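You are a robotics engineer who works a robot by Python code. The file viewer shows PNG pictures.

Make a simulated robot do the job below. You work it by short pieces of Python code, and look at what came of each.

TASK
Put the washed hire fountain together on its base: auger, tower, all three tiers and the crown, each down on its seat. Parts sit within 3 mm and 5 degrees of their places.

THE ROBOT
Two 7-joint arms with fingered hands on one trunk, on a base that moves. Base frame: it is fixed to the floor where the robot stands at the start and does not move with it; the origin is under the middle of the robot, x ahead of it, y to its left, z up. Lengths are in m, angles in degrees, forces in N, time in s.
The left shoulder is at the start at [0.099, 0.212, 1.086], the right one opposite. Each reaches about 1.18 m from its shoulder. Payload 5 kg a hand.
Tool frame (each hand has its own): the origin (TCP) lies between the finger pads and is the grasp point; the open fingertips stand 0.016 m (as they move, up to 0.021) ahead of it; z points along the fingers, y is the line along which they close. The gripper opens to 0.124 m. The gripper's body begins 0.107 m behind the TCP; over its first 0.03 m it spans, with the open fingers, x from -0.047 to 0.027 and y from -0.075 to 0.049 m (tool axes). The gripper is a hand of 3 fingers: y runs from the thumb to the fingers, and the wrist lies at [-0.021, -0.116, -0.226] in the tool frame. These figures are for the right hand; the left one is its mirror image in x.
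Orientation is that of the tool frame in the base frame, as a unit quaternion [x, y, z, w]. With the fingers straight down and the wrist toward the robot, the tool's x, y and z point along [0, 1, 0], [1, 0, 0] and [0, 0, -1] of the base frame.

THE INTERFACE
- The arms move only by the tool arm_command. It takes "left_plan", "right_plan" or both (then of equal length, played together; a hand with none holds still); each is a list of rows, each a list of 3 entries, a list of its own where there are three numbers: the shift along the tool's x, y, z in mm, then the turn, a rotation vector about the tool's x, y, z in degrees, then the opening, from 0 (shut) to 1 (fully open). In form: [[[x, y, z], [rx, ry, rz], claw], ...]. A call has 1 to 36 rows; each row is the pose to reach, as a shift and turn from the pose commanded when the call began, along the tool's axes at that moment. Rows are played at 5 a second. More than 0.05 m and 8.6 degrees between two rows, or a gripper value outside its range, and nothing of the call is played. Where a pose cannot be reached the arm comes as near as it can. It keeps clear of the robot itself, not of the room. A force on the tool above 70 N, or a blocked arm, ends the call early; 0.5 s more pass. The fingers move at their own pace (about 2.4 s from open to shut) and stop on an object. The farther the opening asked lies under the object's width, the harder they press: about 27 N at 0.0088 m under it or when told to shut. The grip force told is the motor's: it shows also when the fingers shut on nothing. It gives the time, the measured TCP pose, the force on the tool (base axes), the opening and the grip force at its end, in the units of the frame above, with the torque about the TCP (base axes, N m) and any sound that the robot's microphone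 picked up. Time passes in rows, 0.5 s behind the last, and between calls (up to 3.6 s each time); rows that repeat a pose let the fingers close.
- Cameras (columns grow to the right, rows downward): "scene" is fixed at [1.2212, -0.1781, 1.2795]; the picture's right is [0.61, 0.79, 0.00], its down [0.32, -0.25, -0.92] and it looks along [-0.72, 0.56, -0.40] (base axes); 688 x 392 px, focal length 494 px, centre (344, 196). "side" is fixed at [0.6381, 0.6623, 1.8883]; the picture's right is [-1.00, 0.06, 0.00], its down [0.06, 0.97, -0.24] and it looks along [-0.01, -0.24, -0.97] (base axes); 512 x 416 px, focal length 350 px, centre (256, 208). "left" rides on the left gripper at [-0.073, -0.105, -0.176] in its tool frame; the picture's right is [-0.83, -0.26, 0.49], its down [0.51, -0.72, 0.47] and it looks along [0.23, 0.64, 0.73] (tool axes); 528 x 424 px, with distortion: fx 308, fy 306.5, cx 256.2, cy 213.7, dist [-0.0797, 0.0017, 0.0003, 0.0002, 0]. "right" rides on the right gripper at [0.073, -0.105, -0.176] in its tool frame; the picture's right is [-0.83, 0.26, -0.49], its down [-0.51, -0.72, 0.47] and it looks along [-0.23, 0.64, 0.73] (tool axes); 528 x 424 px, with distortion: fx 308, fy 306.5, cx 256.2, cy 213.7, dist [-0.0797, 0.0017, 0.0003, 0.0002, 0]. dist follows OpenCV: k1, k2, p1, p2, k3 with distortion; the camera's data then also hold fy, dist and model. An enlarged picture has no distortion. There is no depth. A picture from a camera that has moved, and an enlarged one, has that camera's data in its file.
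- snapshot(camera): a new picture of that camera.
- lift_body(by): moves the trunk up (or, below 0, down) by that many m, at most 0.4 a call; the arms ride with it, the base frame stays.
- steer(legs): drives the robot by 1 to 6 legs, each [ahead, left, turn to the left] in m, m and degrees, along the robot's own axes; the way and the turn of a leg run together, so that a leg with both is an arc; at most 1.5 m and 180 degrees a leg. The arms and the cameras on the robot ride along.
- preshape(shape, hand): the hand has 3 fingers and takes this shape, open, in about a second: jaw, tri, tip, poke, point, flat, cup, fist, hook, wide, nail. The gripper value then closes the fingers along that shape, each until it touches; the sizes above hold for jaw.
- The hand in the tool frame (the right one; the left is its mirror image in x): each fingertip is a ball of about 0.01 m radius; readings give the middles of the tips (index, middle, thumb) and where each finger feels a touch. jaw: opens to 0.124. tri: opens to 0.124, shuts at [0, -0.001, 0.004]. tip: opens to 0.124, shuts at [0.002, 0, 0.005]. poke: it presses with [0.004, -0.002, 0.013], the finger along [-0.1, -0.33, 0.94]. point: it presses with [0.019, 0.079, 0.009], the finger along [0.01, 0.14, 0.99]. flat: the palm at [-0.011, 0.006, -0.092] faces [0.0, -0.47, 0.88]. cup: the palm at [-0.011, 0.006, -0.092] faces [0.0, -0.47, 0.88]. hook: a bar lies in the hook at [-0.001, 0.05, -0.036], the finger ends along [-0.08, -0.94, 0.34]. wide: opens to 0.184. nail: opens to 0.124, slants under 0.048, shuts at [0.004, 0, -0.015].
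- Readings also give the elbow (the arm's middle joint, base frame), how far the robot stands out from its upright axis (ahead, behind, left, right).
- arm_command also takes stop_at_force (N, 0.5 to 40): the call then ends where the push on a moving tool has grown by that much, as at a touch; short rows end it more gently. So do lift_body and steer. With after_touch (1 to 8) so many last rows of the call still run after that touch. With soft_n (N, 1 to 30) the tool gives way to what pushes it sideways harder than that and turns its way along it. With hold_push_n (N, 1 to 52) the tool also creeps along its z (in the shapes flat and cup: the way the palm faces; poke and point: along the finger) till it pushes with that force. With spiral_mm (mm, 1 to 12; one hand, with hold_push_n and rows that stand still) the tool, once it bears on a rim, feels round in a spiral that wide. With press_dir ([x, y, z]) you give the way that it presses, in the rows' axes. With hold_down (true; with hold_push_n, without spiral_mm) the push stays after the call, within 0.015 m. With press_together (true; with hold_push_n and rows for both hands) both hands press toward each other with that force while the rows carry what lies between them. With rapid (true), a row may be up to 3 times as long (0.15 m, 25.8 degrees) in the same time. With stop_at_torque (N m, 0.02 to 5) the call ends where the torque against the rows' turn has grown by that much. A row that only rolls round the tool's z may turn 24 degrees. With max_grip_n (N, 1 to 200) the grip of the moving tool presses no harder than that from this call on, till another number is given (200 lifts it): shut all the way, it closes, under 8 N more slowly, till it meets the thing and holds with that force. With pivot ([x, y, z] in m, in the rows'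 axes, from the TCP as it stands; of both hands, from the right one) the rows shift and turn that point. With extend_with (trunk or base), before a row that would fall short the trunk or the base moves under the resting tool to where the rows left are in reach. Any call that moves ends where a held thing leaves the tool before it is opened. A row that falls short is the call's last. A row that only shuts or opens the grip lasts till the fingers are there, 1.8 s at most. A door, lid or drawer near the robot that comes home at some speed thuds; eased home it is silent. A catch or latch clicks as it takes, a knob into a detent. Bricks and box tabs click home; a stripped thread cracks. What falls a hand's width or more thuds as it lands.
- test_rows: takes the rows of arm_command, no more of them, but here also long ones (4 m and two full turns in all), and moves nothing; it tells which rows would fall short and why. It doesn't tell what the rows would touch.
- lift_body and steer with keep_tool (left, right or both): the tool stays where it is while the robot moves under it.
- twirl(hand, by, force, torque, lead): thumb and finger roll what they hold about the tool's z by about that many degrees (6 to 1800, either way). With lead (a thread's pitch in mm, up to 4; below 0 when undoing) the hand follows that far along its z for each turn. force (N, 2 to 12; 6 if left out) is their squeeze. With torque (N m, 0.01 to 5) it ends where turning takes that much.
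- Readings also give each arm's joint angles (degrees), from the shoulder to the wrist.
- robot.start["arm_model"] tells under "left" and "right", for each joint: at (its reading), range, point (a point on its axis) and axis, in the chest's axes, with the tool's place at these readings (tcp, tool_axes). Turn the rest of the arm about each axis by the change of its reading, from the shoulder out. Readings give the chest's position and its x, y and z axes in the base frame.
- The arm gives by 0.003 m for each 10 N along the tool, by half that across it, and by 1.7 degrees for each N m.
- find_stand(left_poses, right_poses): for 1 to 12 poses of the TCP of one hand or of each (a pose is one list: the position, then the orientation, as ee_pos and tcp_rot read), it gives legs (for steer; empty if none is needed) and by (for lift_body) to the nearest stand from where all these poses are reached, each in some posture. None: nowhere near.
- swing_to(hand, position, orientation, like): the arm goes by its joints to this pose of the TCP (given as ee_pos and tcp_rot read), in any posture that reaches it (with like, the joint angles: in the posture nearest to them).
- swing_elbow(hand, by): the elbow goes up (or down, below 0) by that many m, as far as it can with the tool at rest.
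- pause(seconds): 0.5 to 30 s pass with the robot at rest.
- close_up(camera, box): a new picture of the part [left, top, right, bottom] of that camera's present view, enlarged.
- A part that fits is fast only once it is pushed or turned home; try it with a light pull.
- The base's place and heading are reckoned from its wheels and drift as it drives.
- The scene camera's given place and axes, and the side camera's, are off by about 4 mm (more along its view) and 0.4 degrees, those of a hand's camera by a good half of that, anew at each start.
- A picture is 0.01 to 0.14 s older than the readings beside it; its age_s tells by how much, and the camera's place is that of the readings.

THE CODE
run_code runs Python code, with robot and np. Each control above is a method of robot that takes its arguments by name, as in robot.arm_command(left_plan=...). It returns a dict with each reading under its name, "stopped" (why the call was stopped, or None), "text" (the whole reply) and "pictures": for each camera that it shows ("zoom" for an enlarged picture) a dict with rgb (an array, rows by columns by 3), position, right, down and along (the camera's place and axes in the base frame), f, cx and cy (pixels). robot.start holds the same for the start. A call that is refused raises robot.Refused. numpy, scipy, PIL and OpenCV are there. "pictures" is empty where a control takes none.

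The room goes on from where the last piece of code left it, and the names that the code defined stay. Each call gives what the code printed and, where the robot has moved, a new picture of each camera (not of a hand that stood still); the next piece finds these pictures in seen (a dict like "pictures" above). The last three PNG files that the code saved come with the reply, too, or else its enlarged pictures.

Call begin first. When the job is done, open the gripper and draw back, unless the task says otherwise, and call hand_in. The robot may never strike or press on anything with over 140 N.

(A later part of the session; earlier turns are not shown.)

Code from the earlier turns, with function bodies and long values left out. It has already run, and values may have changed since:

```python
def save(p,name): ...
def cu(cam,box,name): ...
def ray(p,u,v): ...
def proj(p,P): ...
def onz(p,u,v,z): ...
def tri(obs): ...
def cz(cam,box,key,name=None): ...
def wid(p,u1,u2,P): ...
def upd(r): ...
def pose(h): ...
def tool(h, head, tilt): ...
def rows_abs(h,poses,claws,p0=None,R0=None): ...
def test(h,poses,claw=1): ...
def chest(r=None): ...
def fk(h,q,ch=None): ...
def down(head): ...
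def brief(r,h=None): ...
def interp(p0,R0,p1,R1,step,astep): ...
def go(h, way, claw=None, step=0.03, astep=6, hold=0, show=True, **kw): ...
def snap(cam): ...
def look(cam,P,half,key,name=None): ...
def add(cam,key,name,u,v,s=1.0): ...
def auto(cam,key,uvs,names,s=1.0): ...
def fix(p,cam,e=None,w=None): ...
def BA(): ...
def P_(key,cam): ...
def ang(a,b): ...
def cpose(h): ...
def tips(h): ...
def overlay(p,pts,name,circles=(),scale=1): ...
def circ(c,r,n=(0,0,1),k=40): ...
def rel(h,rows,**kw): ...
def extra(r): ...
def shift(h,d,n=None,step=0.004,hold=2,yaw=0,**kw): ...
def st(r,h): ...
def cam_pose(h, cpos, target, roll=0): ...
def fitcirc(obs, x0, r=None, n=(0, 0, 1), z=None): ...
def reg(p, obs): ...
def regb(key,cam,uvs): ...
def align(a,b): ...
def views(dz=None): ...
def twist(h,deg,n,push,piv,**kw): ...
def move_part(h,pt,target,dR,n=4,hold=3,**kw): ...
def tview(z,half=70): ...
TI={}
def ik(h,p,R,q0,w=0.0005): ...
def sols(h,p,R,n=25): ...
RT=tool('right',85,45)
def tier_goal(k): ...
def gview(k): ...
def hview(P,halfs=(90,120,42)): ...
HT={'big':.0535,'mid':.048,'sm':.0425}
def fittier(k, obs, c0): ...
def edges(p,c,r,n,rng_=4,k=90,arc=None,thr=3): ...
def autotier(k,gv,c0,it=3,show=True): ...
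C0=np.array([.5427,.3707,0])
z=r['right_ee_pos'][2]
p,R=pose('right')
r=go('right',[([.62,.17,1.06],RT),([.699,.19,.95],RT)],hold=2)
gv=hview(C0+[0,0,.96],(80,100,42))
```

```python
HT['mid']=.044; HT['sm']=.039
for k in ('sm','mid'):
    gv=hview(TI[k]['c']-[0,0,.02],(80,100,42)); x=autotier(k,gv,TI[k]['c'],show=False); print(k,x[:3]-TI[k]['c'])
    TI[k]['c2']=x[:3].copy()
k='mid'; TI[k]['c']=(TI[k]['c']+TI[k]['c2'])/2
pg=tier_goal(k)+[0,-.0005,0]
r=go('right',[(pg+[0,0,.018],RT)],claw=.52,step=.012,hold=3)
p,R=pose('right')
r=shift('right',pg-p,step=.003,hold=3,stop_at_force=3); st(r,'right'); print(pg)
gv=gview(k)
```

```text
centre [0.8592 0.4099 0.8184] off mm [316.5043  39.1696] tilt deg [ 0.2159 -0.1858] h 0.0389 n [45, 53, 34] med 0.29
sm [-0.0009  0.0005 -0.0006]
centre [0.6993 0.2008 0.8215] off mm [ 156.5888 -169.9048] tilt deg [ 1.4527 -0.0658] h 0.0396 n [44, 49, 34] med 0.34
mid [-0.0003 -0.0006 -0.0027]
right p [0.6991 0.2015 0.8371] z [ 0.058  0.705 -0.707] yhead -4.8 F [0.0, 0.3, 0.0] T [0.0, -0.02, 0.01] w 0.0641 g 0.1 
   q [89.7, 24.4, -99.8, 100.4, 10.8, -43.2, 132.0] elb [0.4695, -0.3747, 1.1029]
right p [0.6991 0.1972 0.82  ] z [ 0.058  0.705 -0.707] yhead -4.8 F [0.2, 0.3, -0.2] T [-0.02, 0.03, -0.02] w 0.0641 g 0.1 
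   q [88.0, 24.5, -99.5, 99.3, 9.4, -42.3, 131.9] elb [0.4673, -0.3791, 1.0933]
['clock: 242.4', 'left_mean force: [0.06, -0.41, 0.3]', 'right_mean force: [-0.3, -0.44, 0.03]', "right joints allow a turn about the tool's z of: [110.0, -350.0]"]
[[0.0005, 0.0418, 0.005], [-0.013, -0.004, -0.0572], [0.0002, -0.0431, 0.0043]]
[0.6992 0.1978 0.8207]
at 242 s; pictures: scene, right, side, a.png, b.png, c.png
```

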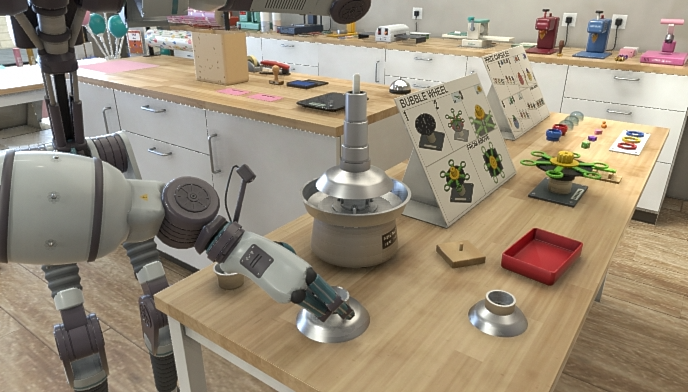

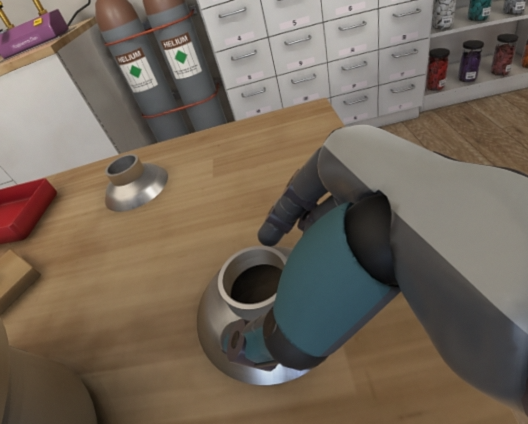

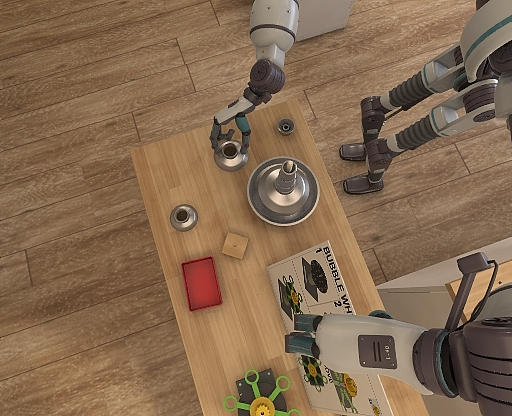

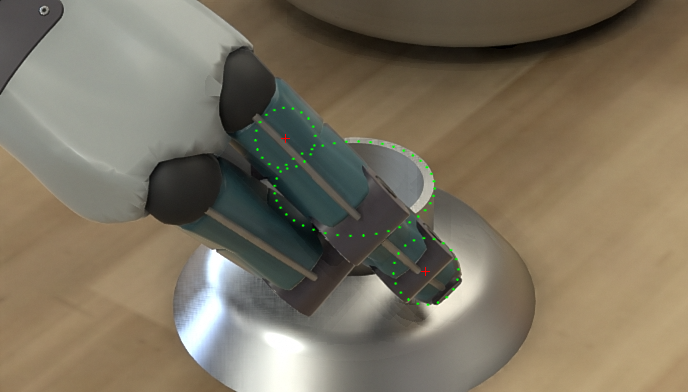

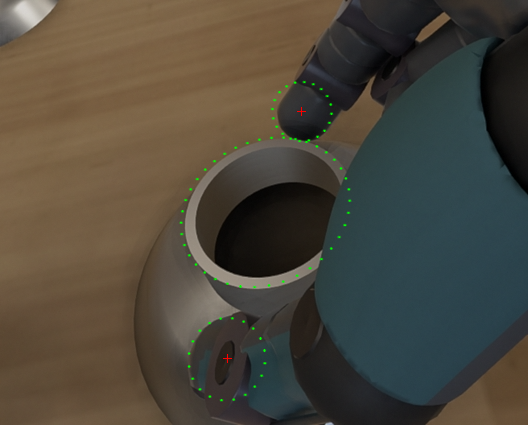

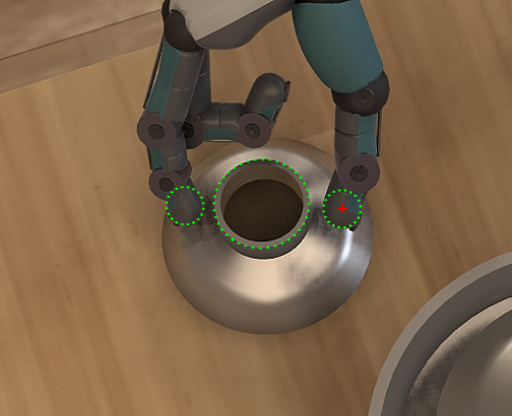

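```python
r=shift('right',[0,.0003,.0005],n=1,hold=0)
r=rel('right',[[[0,0,0],[0,0,0],c] for c in (.47,.44,.41,.38,.35,.317,.317,.317,.317,.317,.317)]); st(r,'right')
r=shift('right',[0,0,.03],step=.003,hold=4); st(r,'right')
gv=hview(pose('right')[0]-[0,0,.01])
```

```text
right p [0.6991 0.1973 0.82  ] z [ 0.058  0.705 -0.707] yhead -4.8 F [-0.2, -0.1, -0.3] T [0.03, -0.03, 0.02] w 0.0445 g 16.3 
   q [88.0, 24.5, -99.5, 99.3, 9.4, -42.3, 131.9] elb [0.4673, -0.3791, 1.0933]
['clock: 245.4', 'left_mean force: [-0.11, -0.03, -0.04]', 'right_mean force: [-0.02, -0.02, 0.04]', 'right_touch: [[-0.0004, 0.024, 0.0043], -, [0.0017, -0.0263, 0.0051]]', "right joints allow a turn about the tool's z of: [110.0, -350.0]"]
[[0.001, 0.0316, 0.005], [-0.012, -0.0028, -0.0712], [0.0002, -0.0321, 0.0027]]
right p [0.6983 0.198  0.8517] z [ 0.058  0.705 -0.707] yhead -4.8 F [0.4, 0.6, -0.4] T [0.03, 0.0, -0.02] w 0.0445 g 16.2 
   q [91.3, 25.1, -100.0, 101.9, 12.3, -43.9, 131.8] elb [0.4739, -0.3808, 1.1144]
['clock: 248.3', 'left_mean force: [0.1, -0.16, -0.26]', 'right_mean force: [0.28, 0.05, -0.89]', 'right_touch: [[0.0001, 0.0247, 0.0041], -, [0.0021, -0.0268, 0.0051]]', "right joints allow a turn about the tool's z of: [120.0, -350.0]"]
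[[0.001, 0.0316, 0.005], [-0.012, -0.0028, -0.0712], [0.0002, -0.0321, 0.0027]]
at 248 s; pictures: scene, right, side, a.png, b.png, c.png
```

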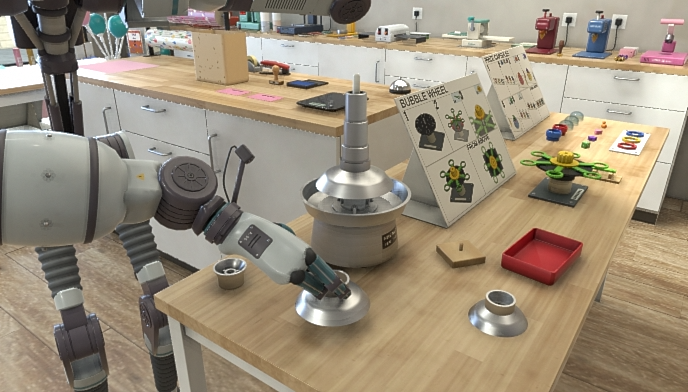

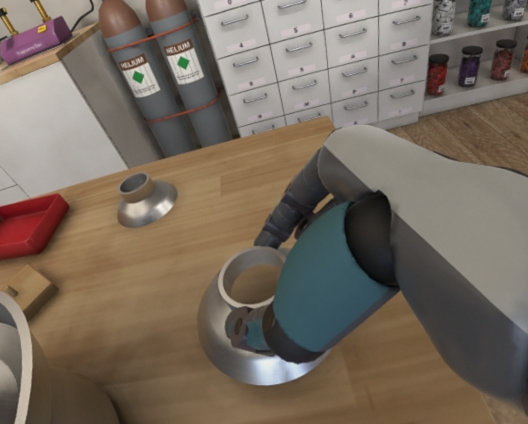

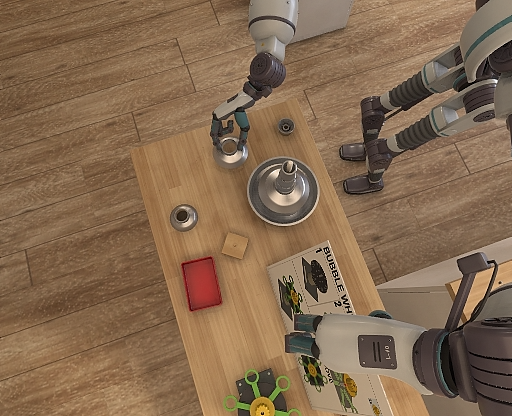

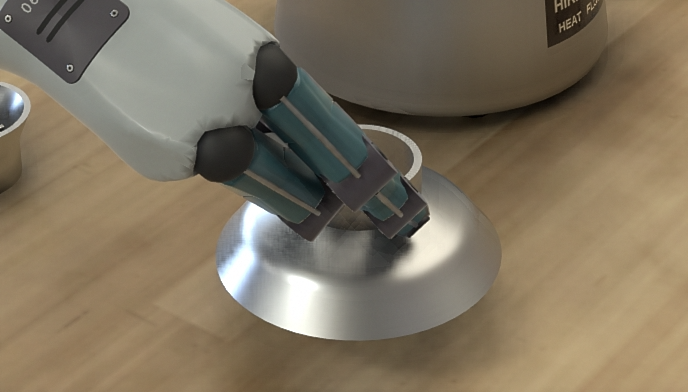

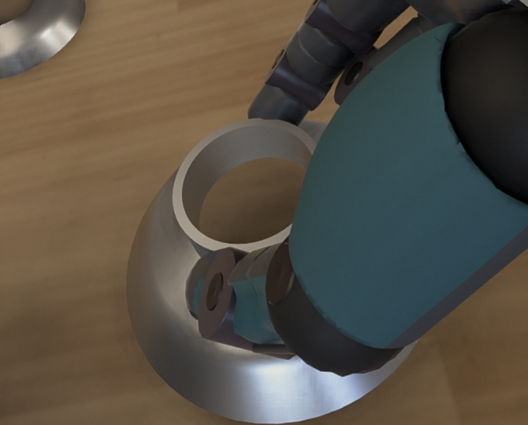

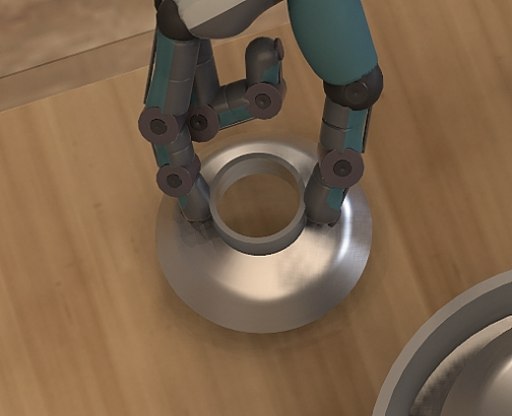

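```python
r=go('right',[([.70,.195,1.19],RT),([.5425,.3670,1.185],RT)],step=.018,hold=5); st(r,'right')
z=r['right_ee_pos'][2]
HT['mid']=.0435
gv=hview(C0+[0,0,z-.02],(80,100,42)); x=autotier('mid',gv,C0+[0,0,z+.003],it=4)
```

```text
right p [0.5421 0.3666 1.1843] z [ 0.062  0.701 -0.711] yhead -4.8 F [0.5, -0.3, -1.3] T [-0.03, -0.02, -0.02] w 0.0445 g 15.6 
   q [120.1, 5.6, -90.0, 116.5, 41.9, -74.3, 140.7] elb [0.5352, -0.2227, 1.3445]
right p [0.5421 0.3666 1.1843] z [ 0.062  0.701 -0.711] yhead -4.8 F [0.5, -0.3, -1.3] T [-0.03, -0.02, -0.02] w 0.0445 g 15.6 
   q [120.1, 5.6, -90.0, 116.5, 41.9, -74.3, 140.7] elb [0.5352, -0.2227, 1.3445]
['clock: 256.3', 'right_touch: [[0.0, 0.0253, 0.0045], -, [0.0023, -0.0264, 0.005]]', "right joints allow a turn about the tool's z of: [60.0, -360.0]"]
[[0.001, 0.0316, 0.005], [-0.012, -0.0028, -0.0712], [0.0002, -0.0321, 0.0027]]
centre [0.5435 0.3693 1.1848] off mm [ 0.7858 -1.4003] tilt deg [0.0016 1.1715] h 0.0404 n [41, 41, 34] med 0.35
at 256 s; pictures: scene, right, side, c.png, a.png, b.png
```

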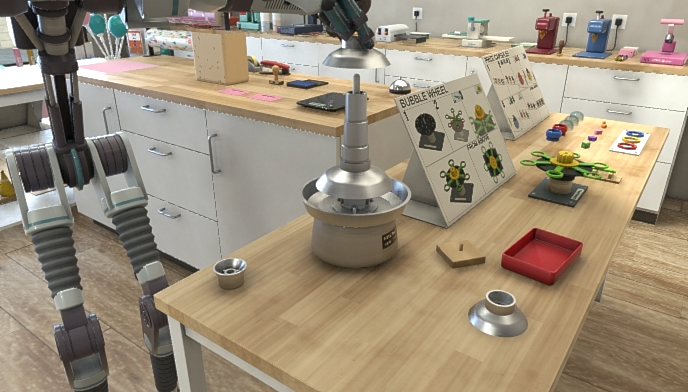

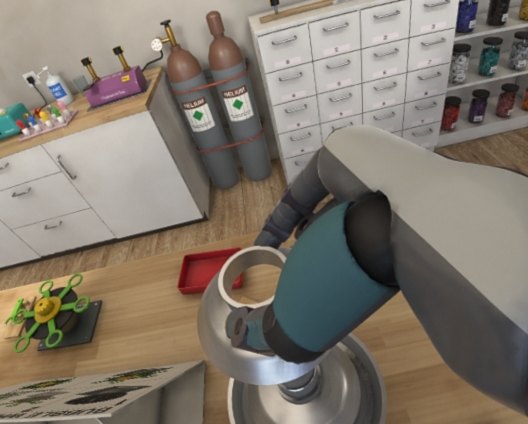

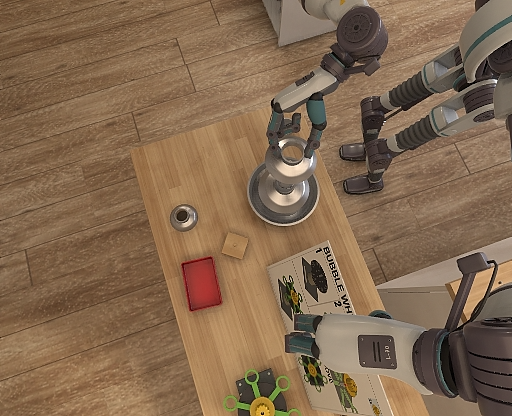

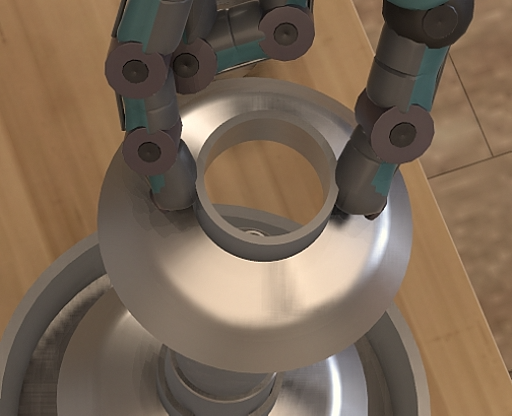

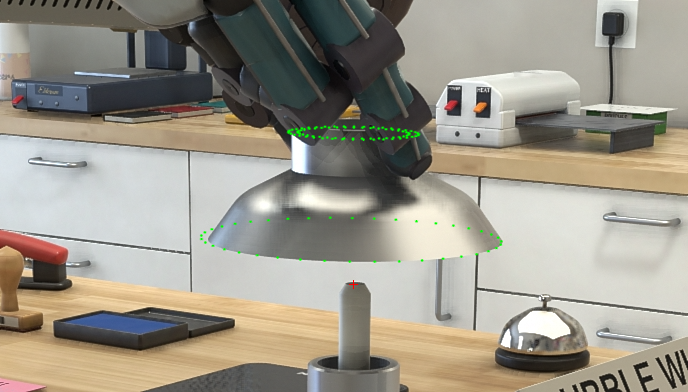

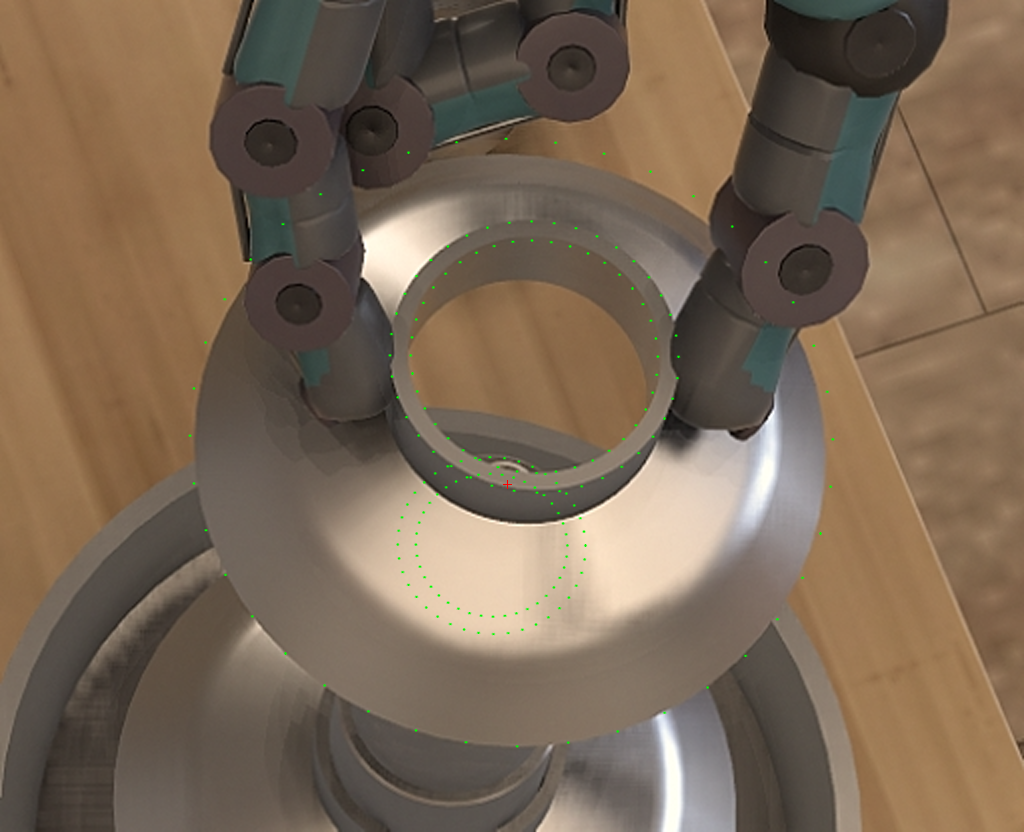

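```python
for rs in (.058,.0585,.059):
    TI['mid']['rs']=rs; x=autotier('mid',gv,C0+[0,0,z+.003],it=4,show=False)
TI['mid']['rs']=.0585; x=autotier('mid',gv,C0+[0,0,z+.003],it=4,show=False); HT['mid']=x[5]
d=C0-x[:3]; d[2]=-.003
r=shift('right',d,n=1,hold=0)
r=shift('right',[0,0,1.067-(x[2]-.003)],step=.004,hold=3,stop_at_force=2.5); st(r,'right')
z=r['right_ee_pos'][2]
gv=hview(C0+[0,0,z-.01],(80,100,42)); x=autotier('mid',gv,C0+[0,0,z+.002],it=4)
```

```text
centre [0.544  0.3712 1.1894] off mm [1.3331 0.5379] tilt deg [0.2832 0.3236] h 0.0451 n [42, 47, 34] med 0.44
centre [0.5439 0.3707 1.1881] off mm [1.2048 0.0092] tilt deg [-0.0105  0.5873] h 0.0439 n [45, 51, 33] med 0.28
centre [0.5438 0.3703 1.1872] off mm [ 1.079  -0.3872] tilt deg [-0.1394  0.8643] h 0.0431 n [45, 51, 33] med 0.24
centre [0.5439 0.3707 1.1881] off mm [1.2048 0.0092] tilt deg [-0.0105  0.5873] h 0.0439 n [45, 51, 33] med 0.28
right p [0.5433 0.3675 1.064 ] z [ 0.062  0.701 -0.711] yhead -4.8 F [0.6, -0.5, -0.9] T [0.03, 0.02, 0.0] w 0.0445 g 15.2 
   q [111.9, 4.6, -98.9, 115.8, 28.9, -72.1, 145.5] elb [0.5433, -0.2142, 1.2703]
['clock: 263.6', 'left_mean force: [0.21, -0.19, 0.16]', 'right_mean force: [-0.08, -0.09, -0.71]', 'right_touch: [[0.0, 0.0254, 0.0039], -, [0.001, -0.0261, 0.005]]', "right joints allow a turn about the tool's z of: [70.0, -360.0]"]
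[[0.001, 0.0316, 0.005], [-0.012, -0.0028, -0.0712], [0.0002, -0.0321, 0.0027]]
centre [0.5421 0.3726 1.0672] off mm [-0.6405  1.8812] tilt deg [-0.2474  0.6964] h 0.0440 n [40, 51, 35] med 0.28
at 264 s; pictures: scene, right, side, c.png, a.png, b.png
```

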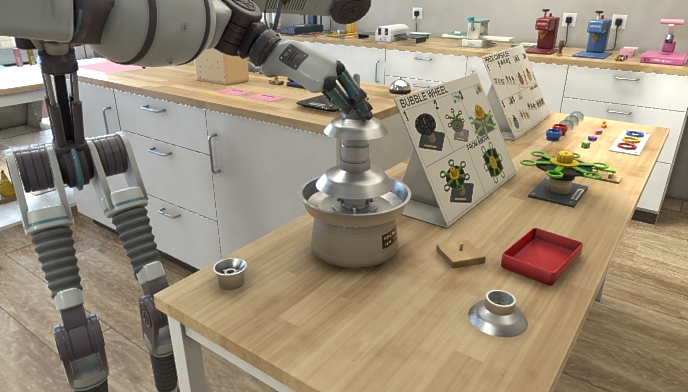

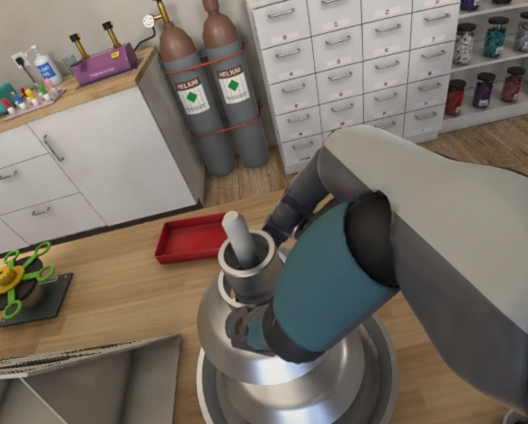

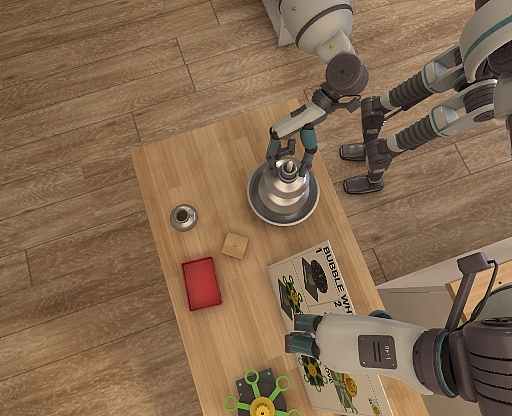

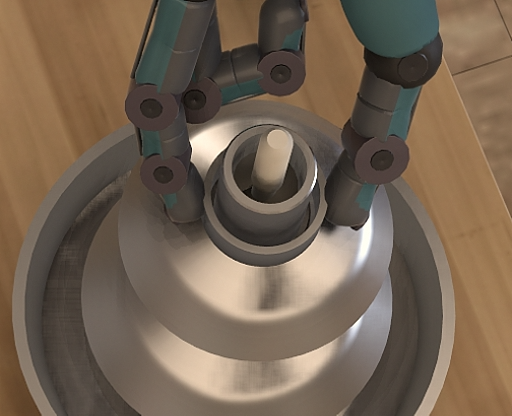

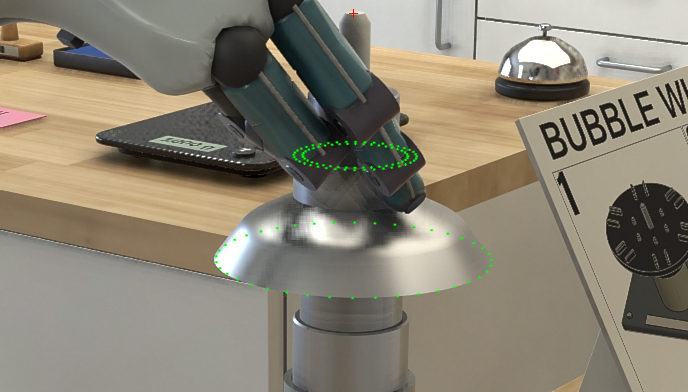

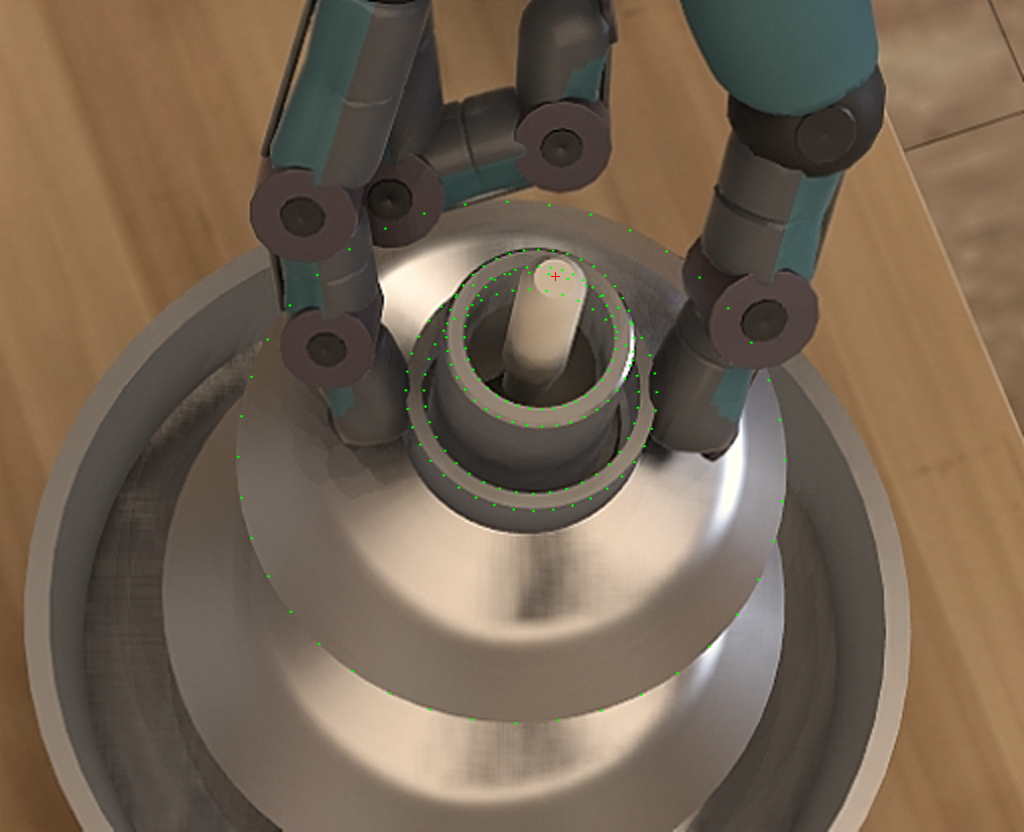

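```python
r=shift('right',[.0006,-.0016,-.002],n=2,hold=3); st(r,'right')
z=r['right_ee_pos'][2]
gv=hview(C0+[0,0,z-.01],(80,100,42)); x=autotier('mid',gv,C0+[0,0,z+.003],it=4)
```

```text
right p [0.5421 0.3664 1.0614] z [ 0.062  0.701 -0.711] yhead -4.8 F [-0.1, 0.8, -0.5] T [-0.01, -0.01, 0.0] w 0.0445 g 15.6 
   q [111.7, 4.9, -99.0, 116.0, 28.6, -72.0, 145.5] elb [0.5399, -0.2152, 1.2697]
['clock: 264.7', 'left_mean force: [0.0, 0.15, -0.03]', 'right_mean force: [-0.03, -0.2, -0.78]', 'right_touch: [[-0.0001, 0.0253, 0.0036], -, [0.0017, -0.0262, 0.0046]]', "right joints allow a turn about the tool's z of: [70.0, -360.0]"]
[[0.001, 0.0316, 0.005], [-0.012, -0.0028, -0.0712], [0.0002, -0.0321, 0.0027]]
centre [0.5424 0.3706 1.0643] off mm [-0.2741 -0.0638] tilt deg [-0.2793  0.5449] h 0.0438 n [44, 50, 35] med 0.27
at 265 s; pictures: scene, side, c.png, a.png, b.png
```

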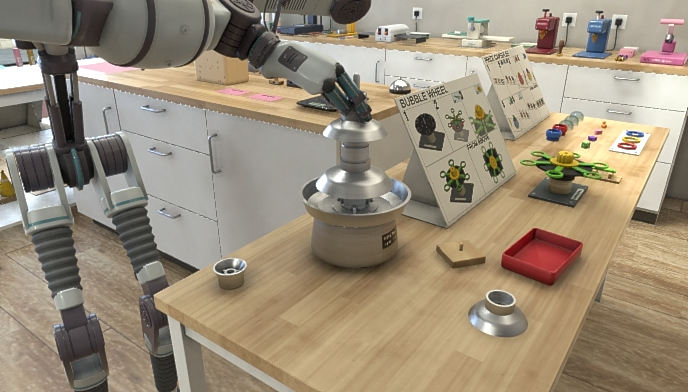

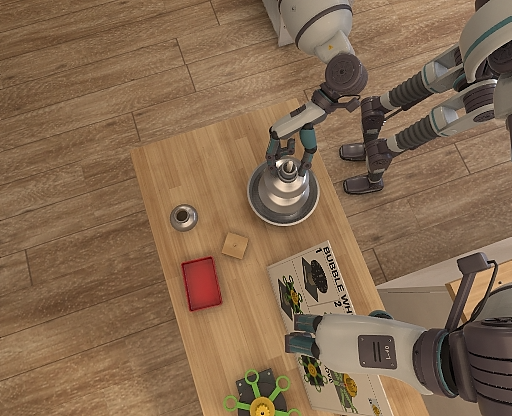

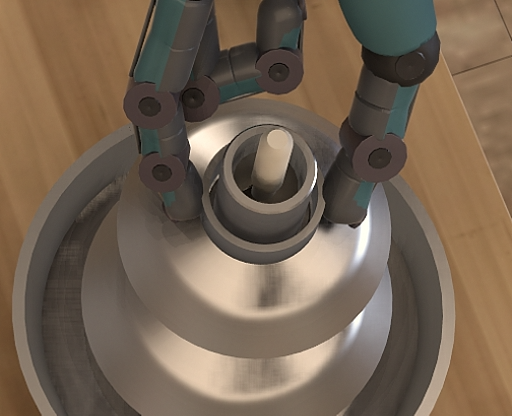

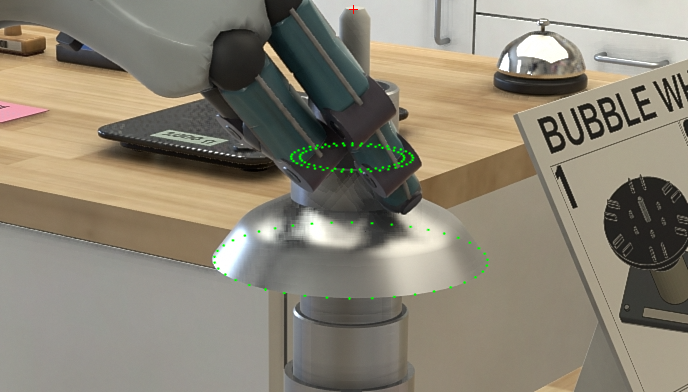

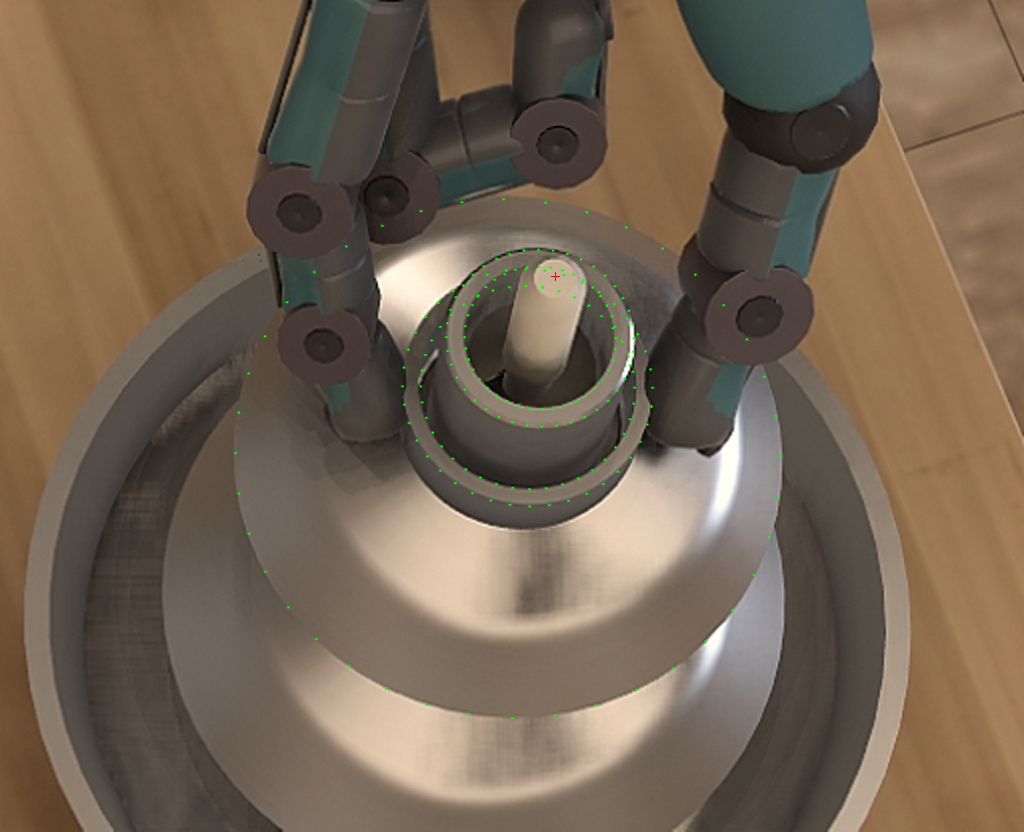

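```python
r=shift('right',[0.0002,0,-.056],step=.002,hold=2,stop_at_force=3); st(r,'right')
z=r['right_ee_pos'][2]
gv=hview(C0+[0,0,z-.01],(80,100,42)); x=autotier('mid',gv,C0+[0,0,z+.003],it=4)
```

```text
right p [0.5412 0.3664 1.015 ] z [ 0.064  0.705 -0.706] yhead -4.8 F [-0.1, 0.0, 0.5] T [-0.01, -0.04, 0.01] w 0.0449 g 15.5 
   q [104.5, 5.2, -99.7, 114.6, 22.1, -72.2, 143.8] elb [0.5327, -0.2188, 1.21]
STOPPED stopped in row 27 (right hand): the force on the tool changed by as much as was asked; the commanded pose now lies on the row's line, as far along as the tool got
['clock: 270.6', 'right_touch: [[-0.0001, 0.0256, 0.0043], -, [0.0021, -0.0242, 0.0043]]', "right joints allow a turn about the tool's z of: [80.0, -360.0]", "stopped in row 27 (right hand): the force on the tool changed by as much as was asked; the commanded pose now lies on the row's line, as far along as the tool got"]
[[0.001, 0.0316, 0.005], [-0.012, -0.0028, -0.0712], [0.0006, -0.0331, 0.0037]]
centre [0.5418 0.3708 1.0176] off mm [-0.9023  0.0629] tilt deg [-0.0664  0.1492] h 0.0439 n [45, 52, 31] med 0.26
at 271 s; pictures: scene, right, side, c.png, a.png, b.png
```

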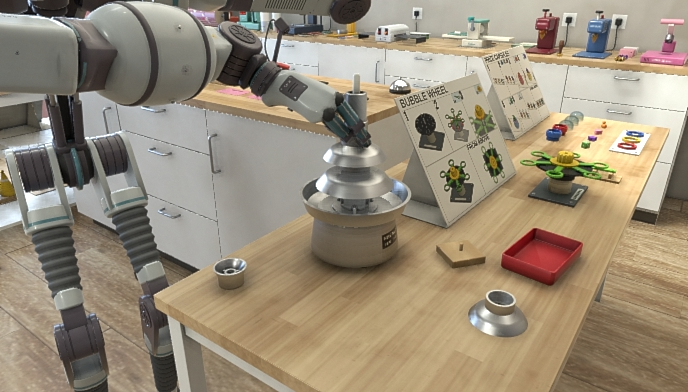

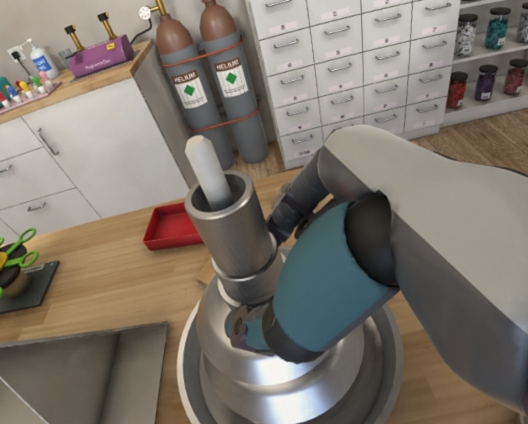

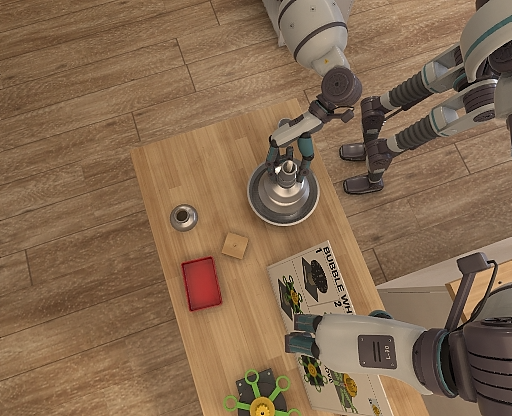

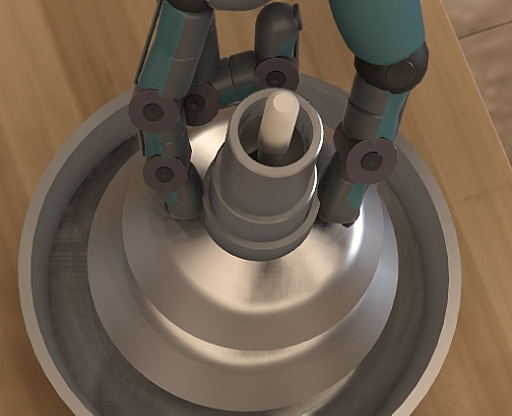

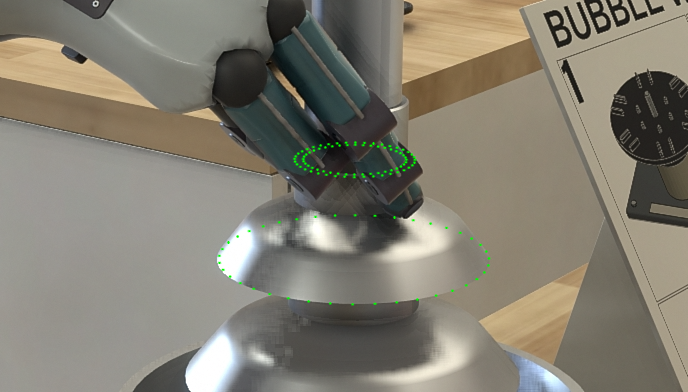

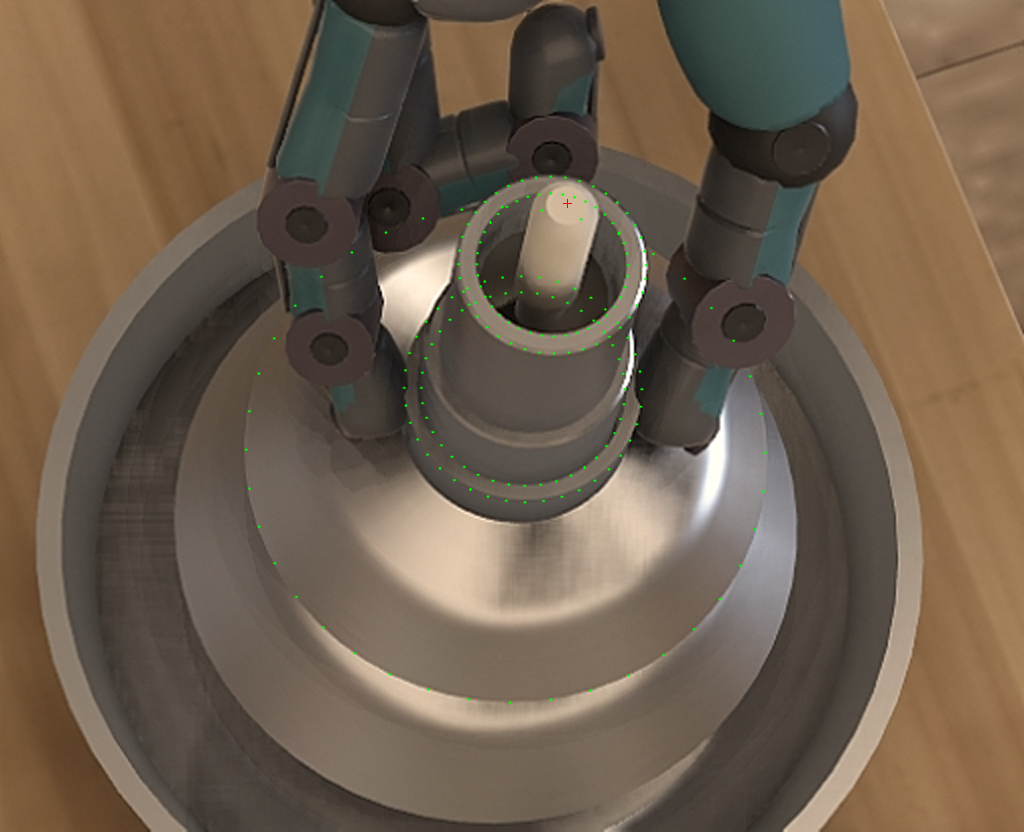

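```python
r=shift('right',[0,0,-.004],step=.0005,hold=0,stop_at_force=3); brief(r,'right')
r=rel('right',[[[0,0,0],[0,0,0],c] for c in (.37,.42,.5,.57,.57,.57)])
p,R=pose('right')
r=go('right',[(p+R.apply([0,0,-.03]),RT),(p+R.apply([0,0,-.14]),RT)],step=.01,hold=1,stop_at_force=4)
k='sm'; TI[k]['c']=(TI[k]['c']+TI[k]['c2'])/2
pg=tier_goal(k)+[0,-.0005,0]
way=[([.72,.22,1.08],RT),(pg+[0,-.01,.12],RT),(pg+[0,0,.018],RT)]
print(test('right',way+[(pg,RT)]))
r=go('right',way,claw=.48,step=.025,hold=4)
gv=hview(C0+[0,0,1.0],(80,100,42)); x=autotier('mid',gv,C0+[0,0,1.0176],it=4)
```

```text
right p [0.5414 0.366  1.0149] z [ 0.064  0.705 -0.706] yhead -4.8 F [-0.3, 0.2, 1.8] T [0.04, 0.03, -0.02] w 0.0446 g 16.2 
   q [104.4, 5.3, -99.6, 114.7, 22.0, -72.2, 143.6] elb [0.5325, -0.2221, 1.2112]
STOPPED stopped in row 6 (right hand): the force on the tool changed by as much as was asked; the commanded pose now lies on the row's line, as far along as the tool got
right p [0.5339 0.2688 1.1125] z [ 0.056  0.704 -0.708] yhead -4.8 F [0.2, -0.1, 0.3] T [0.01, -0.02, -0.02] w 0.0697 g 0.0 
   q [111.8, 17.6, -93.1, 128.1, 32.7, -74.1, 140.5] elb [0.5236, -0.3203, 1.2762]
every row is in reach
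right fingertips at the last pose, as now bent (base frame): [[0.904, 0.404, 0.813], [0.851, 0.356, 0.848], [0.814, 0.412, 0.814]]
right p [0.8608 0.404  0.8351] z [ 0.059  0.705 -0.707] yhead -5.1 F [0.4, -0.9, 0.0] T [0.0, -0.01, 0.01] w 0.0592 g 0.0 
   q [90.1, -7.7, -93.7, 49.9, 31.1, -28.3, 110.4] elb [0.4922, -0.1134, 1.1014]
centre [0.542  0.3705 1.0172] off mm [-0.6742 -0.2436] tilt deg [-0.0086  0.1838] h 0.0435 n [43, 51, 32] med 0.26
at 286 s; pictures: scene, right, side, c.png, a.png, b.png
```

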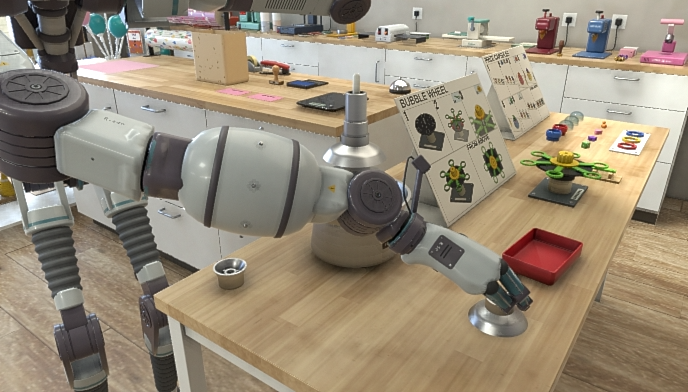

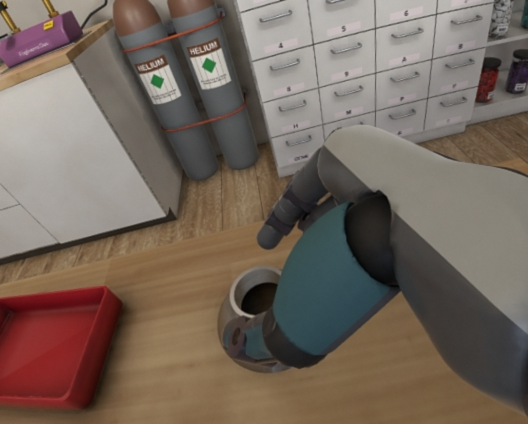

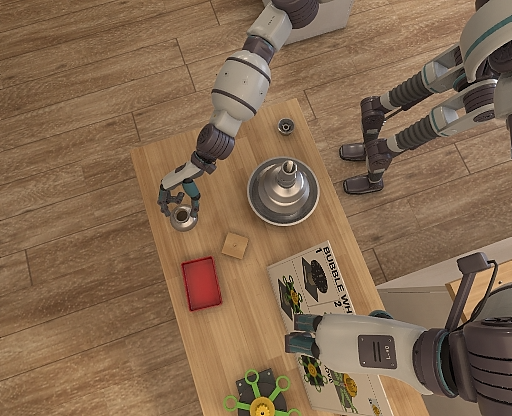

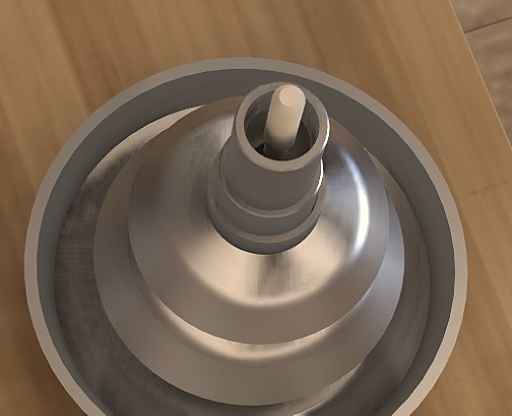

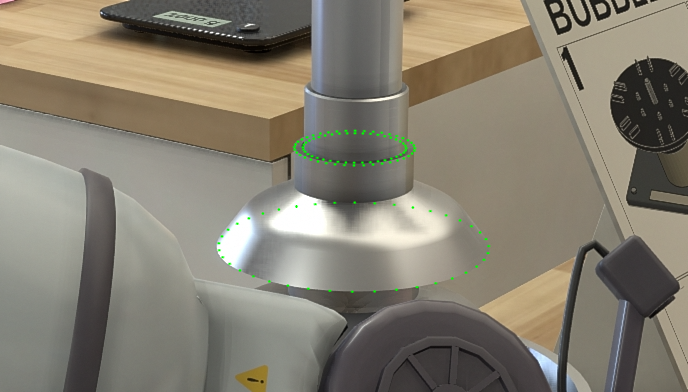

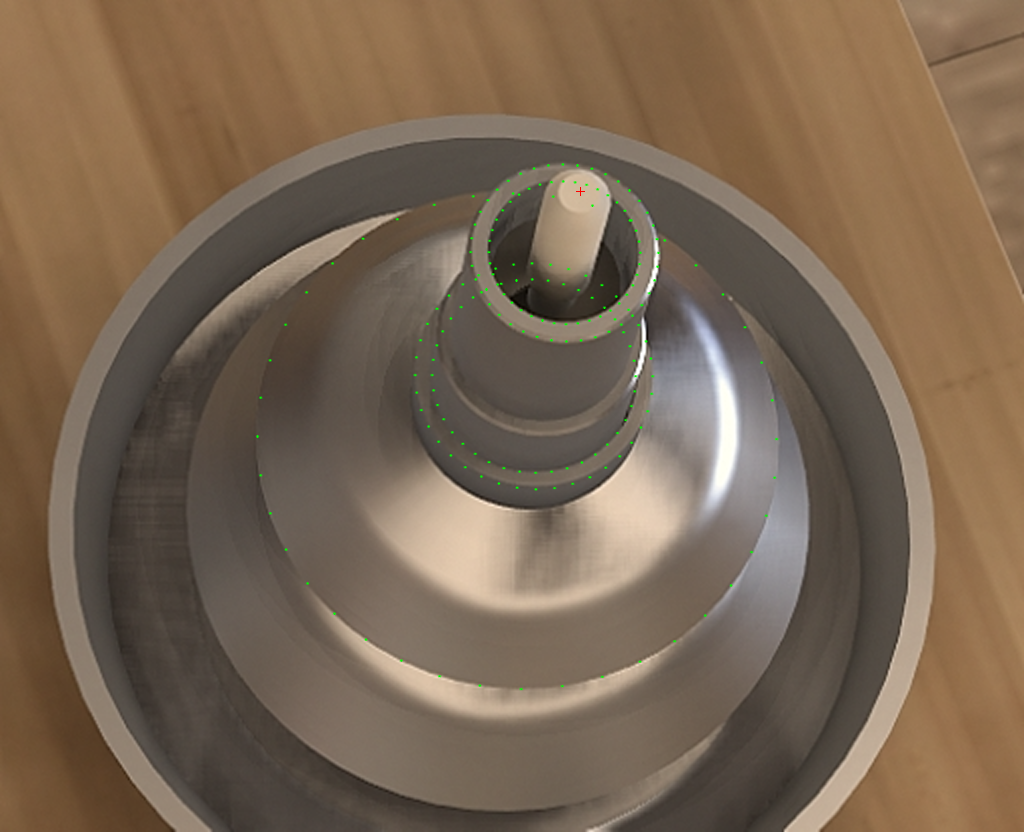

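```python
p,R=pose('right')
r=shift('right',pg-p,step=.003,hold=3,stop_at_force=3); st(r,'right'); print(pg)
gv=gview('sm')
```

```text
right p [0.8583 0.4071 0.816 ] z [ 0.059  0.705 -0.707] yhead -5.1 F [-1.6, -0.3, -0.5] T [-0.04, -0.01, -0.02] w 0.0592 g 0.1 
   q [88.7, -8.8, -94.3, 47.4, 29.8, -26.5, 111.1] elb [0.4881, -0.1024, 1.0931]
['clock: 288.6', 'left_mean force: [0.03, 0.25, 0.19]', 'right_mean force: [0.1, -0.08, 0.24]', "right joints allow a turn about the tool's z of: [50.0, -60.0]"]
[[-0.0004, 0.0392, 0.004], [-0.0134, -0.004, -0.0566], [0.0004, -0.0401, 0.0043]]
[0.8594 0.4063 0.8165]
at 289 s; pictures: scene, right, side, a.png, b.png, c.png
```

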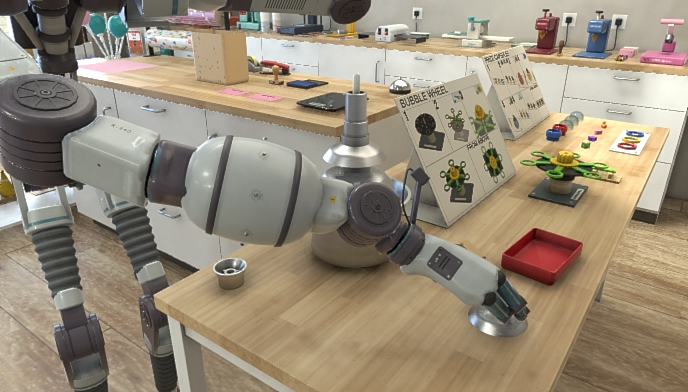

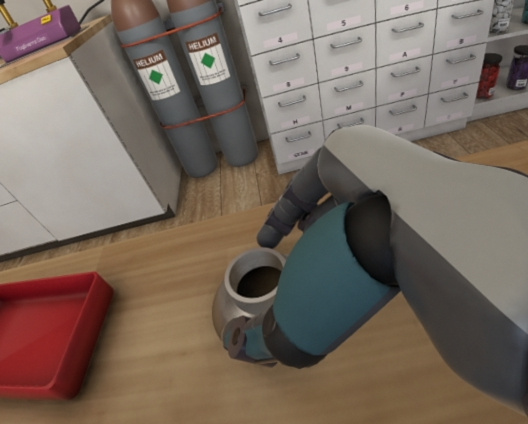

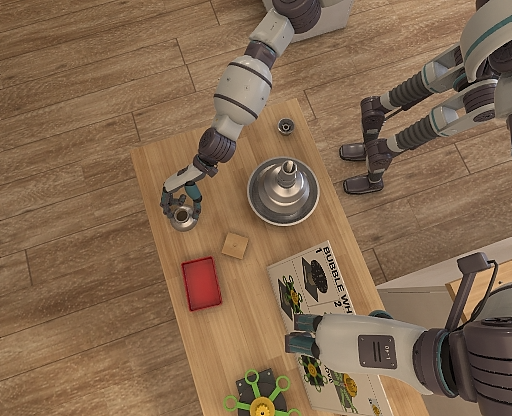

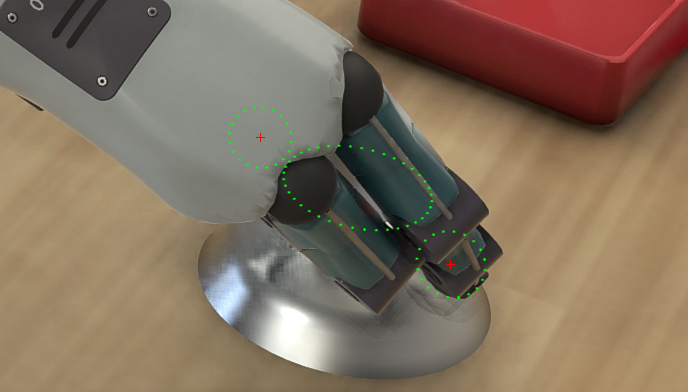

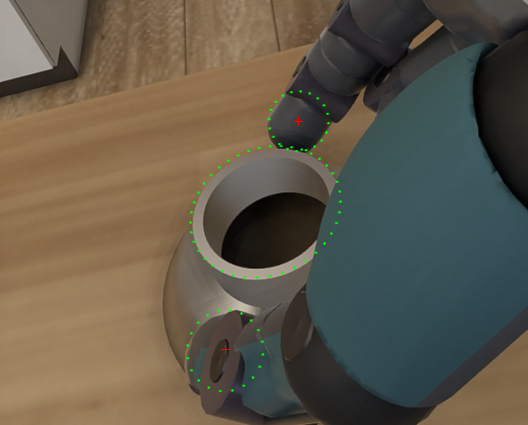

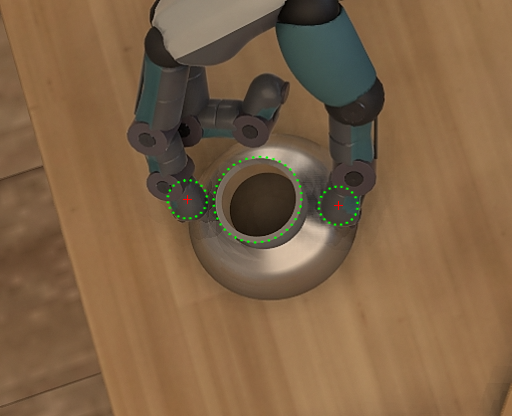

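```python
r=shift('right',[0.0006,-.0005,0],n=1,hold=0)
r=rel('right',[[[0,0,0],[0,0,0],c] for c in (.43,.40,.37,.34,.31,.275,.275,.275,.275,.275,.275)]); st(r,'right')
r=shift('right',[0,0,.03],step=.003,hold=4); st(r,'right')
gv=hview(pose('right')[0]-[0,0,.01])
```

```text
right p [0.8585 0.4063 0.8148] z [ 0.059  0.705 -0.707] yhead -5.1 F [-0.2, -0.7, 0.7] T [0.01, 0.0, -0.01] w 0.039 g 15.8 
   q [88.7, -8.8, -94.4, 47.2, 30.1, -26.4, 110.9] elb [0.4881, -0.1024, 1.0931]
['clock: 292.3', 'left_mean force: [-0.1, -0.16, -0.16]', 'right_mean force: [0.1, -0.07, -0.07]', 'right_touch: [[0.0001, 0.022, 0.0038], -, [0.0005, -0.022, 0.0049]]', "right joints allow a turn about the tool's z of: [50.0, -60.0]"]
[[0.0011, 0.0292, 0.0052], [-0.0132, -0.0025, -0.0708], [0.0005, -0.0293, 0.0025]]
right p [0.8589 0.4065 0.8461] z [ 0.059  0.705 -0.707] yhead -5.1 F [0.5, -0.1, -0.3] T [-0.01, -0.02, 0.0] w 0.0392 g 15.7 
   q [91.0, -7.3, -94.1, 51.4, 31.5, -29.2, 111.0] elb [0.4968, -0.1164, 1.1081]
['clock: 295.2', 'left_mean force: [-0.13, 0.1, -0.12]', 'right_mean force: [-0.02, 0.0, -0.49]', 'right_touch: [[0.0004, 0.022, 0.0036], -, [0.0016, -0.0207, 0.004]]', "right joints allow a turn about the tool's z of: [60.0, -70.0]"]
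[[0.0011, 0.0292, 0.0052], [-0.0132, -0.0025, -0.0708], [0.0005, -0.0293, 0.0025]]
at 295 s; pictures: scene, right, side, a.png, b.png, c.png
```

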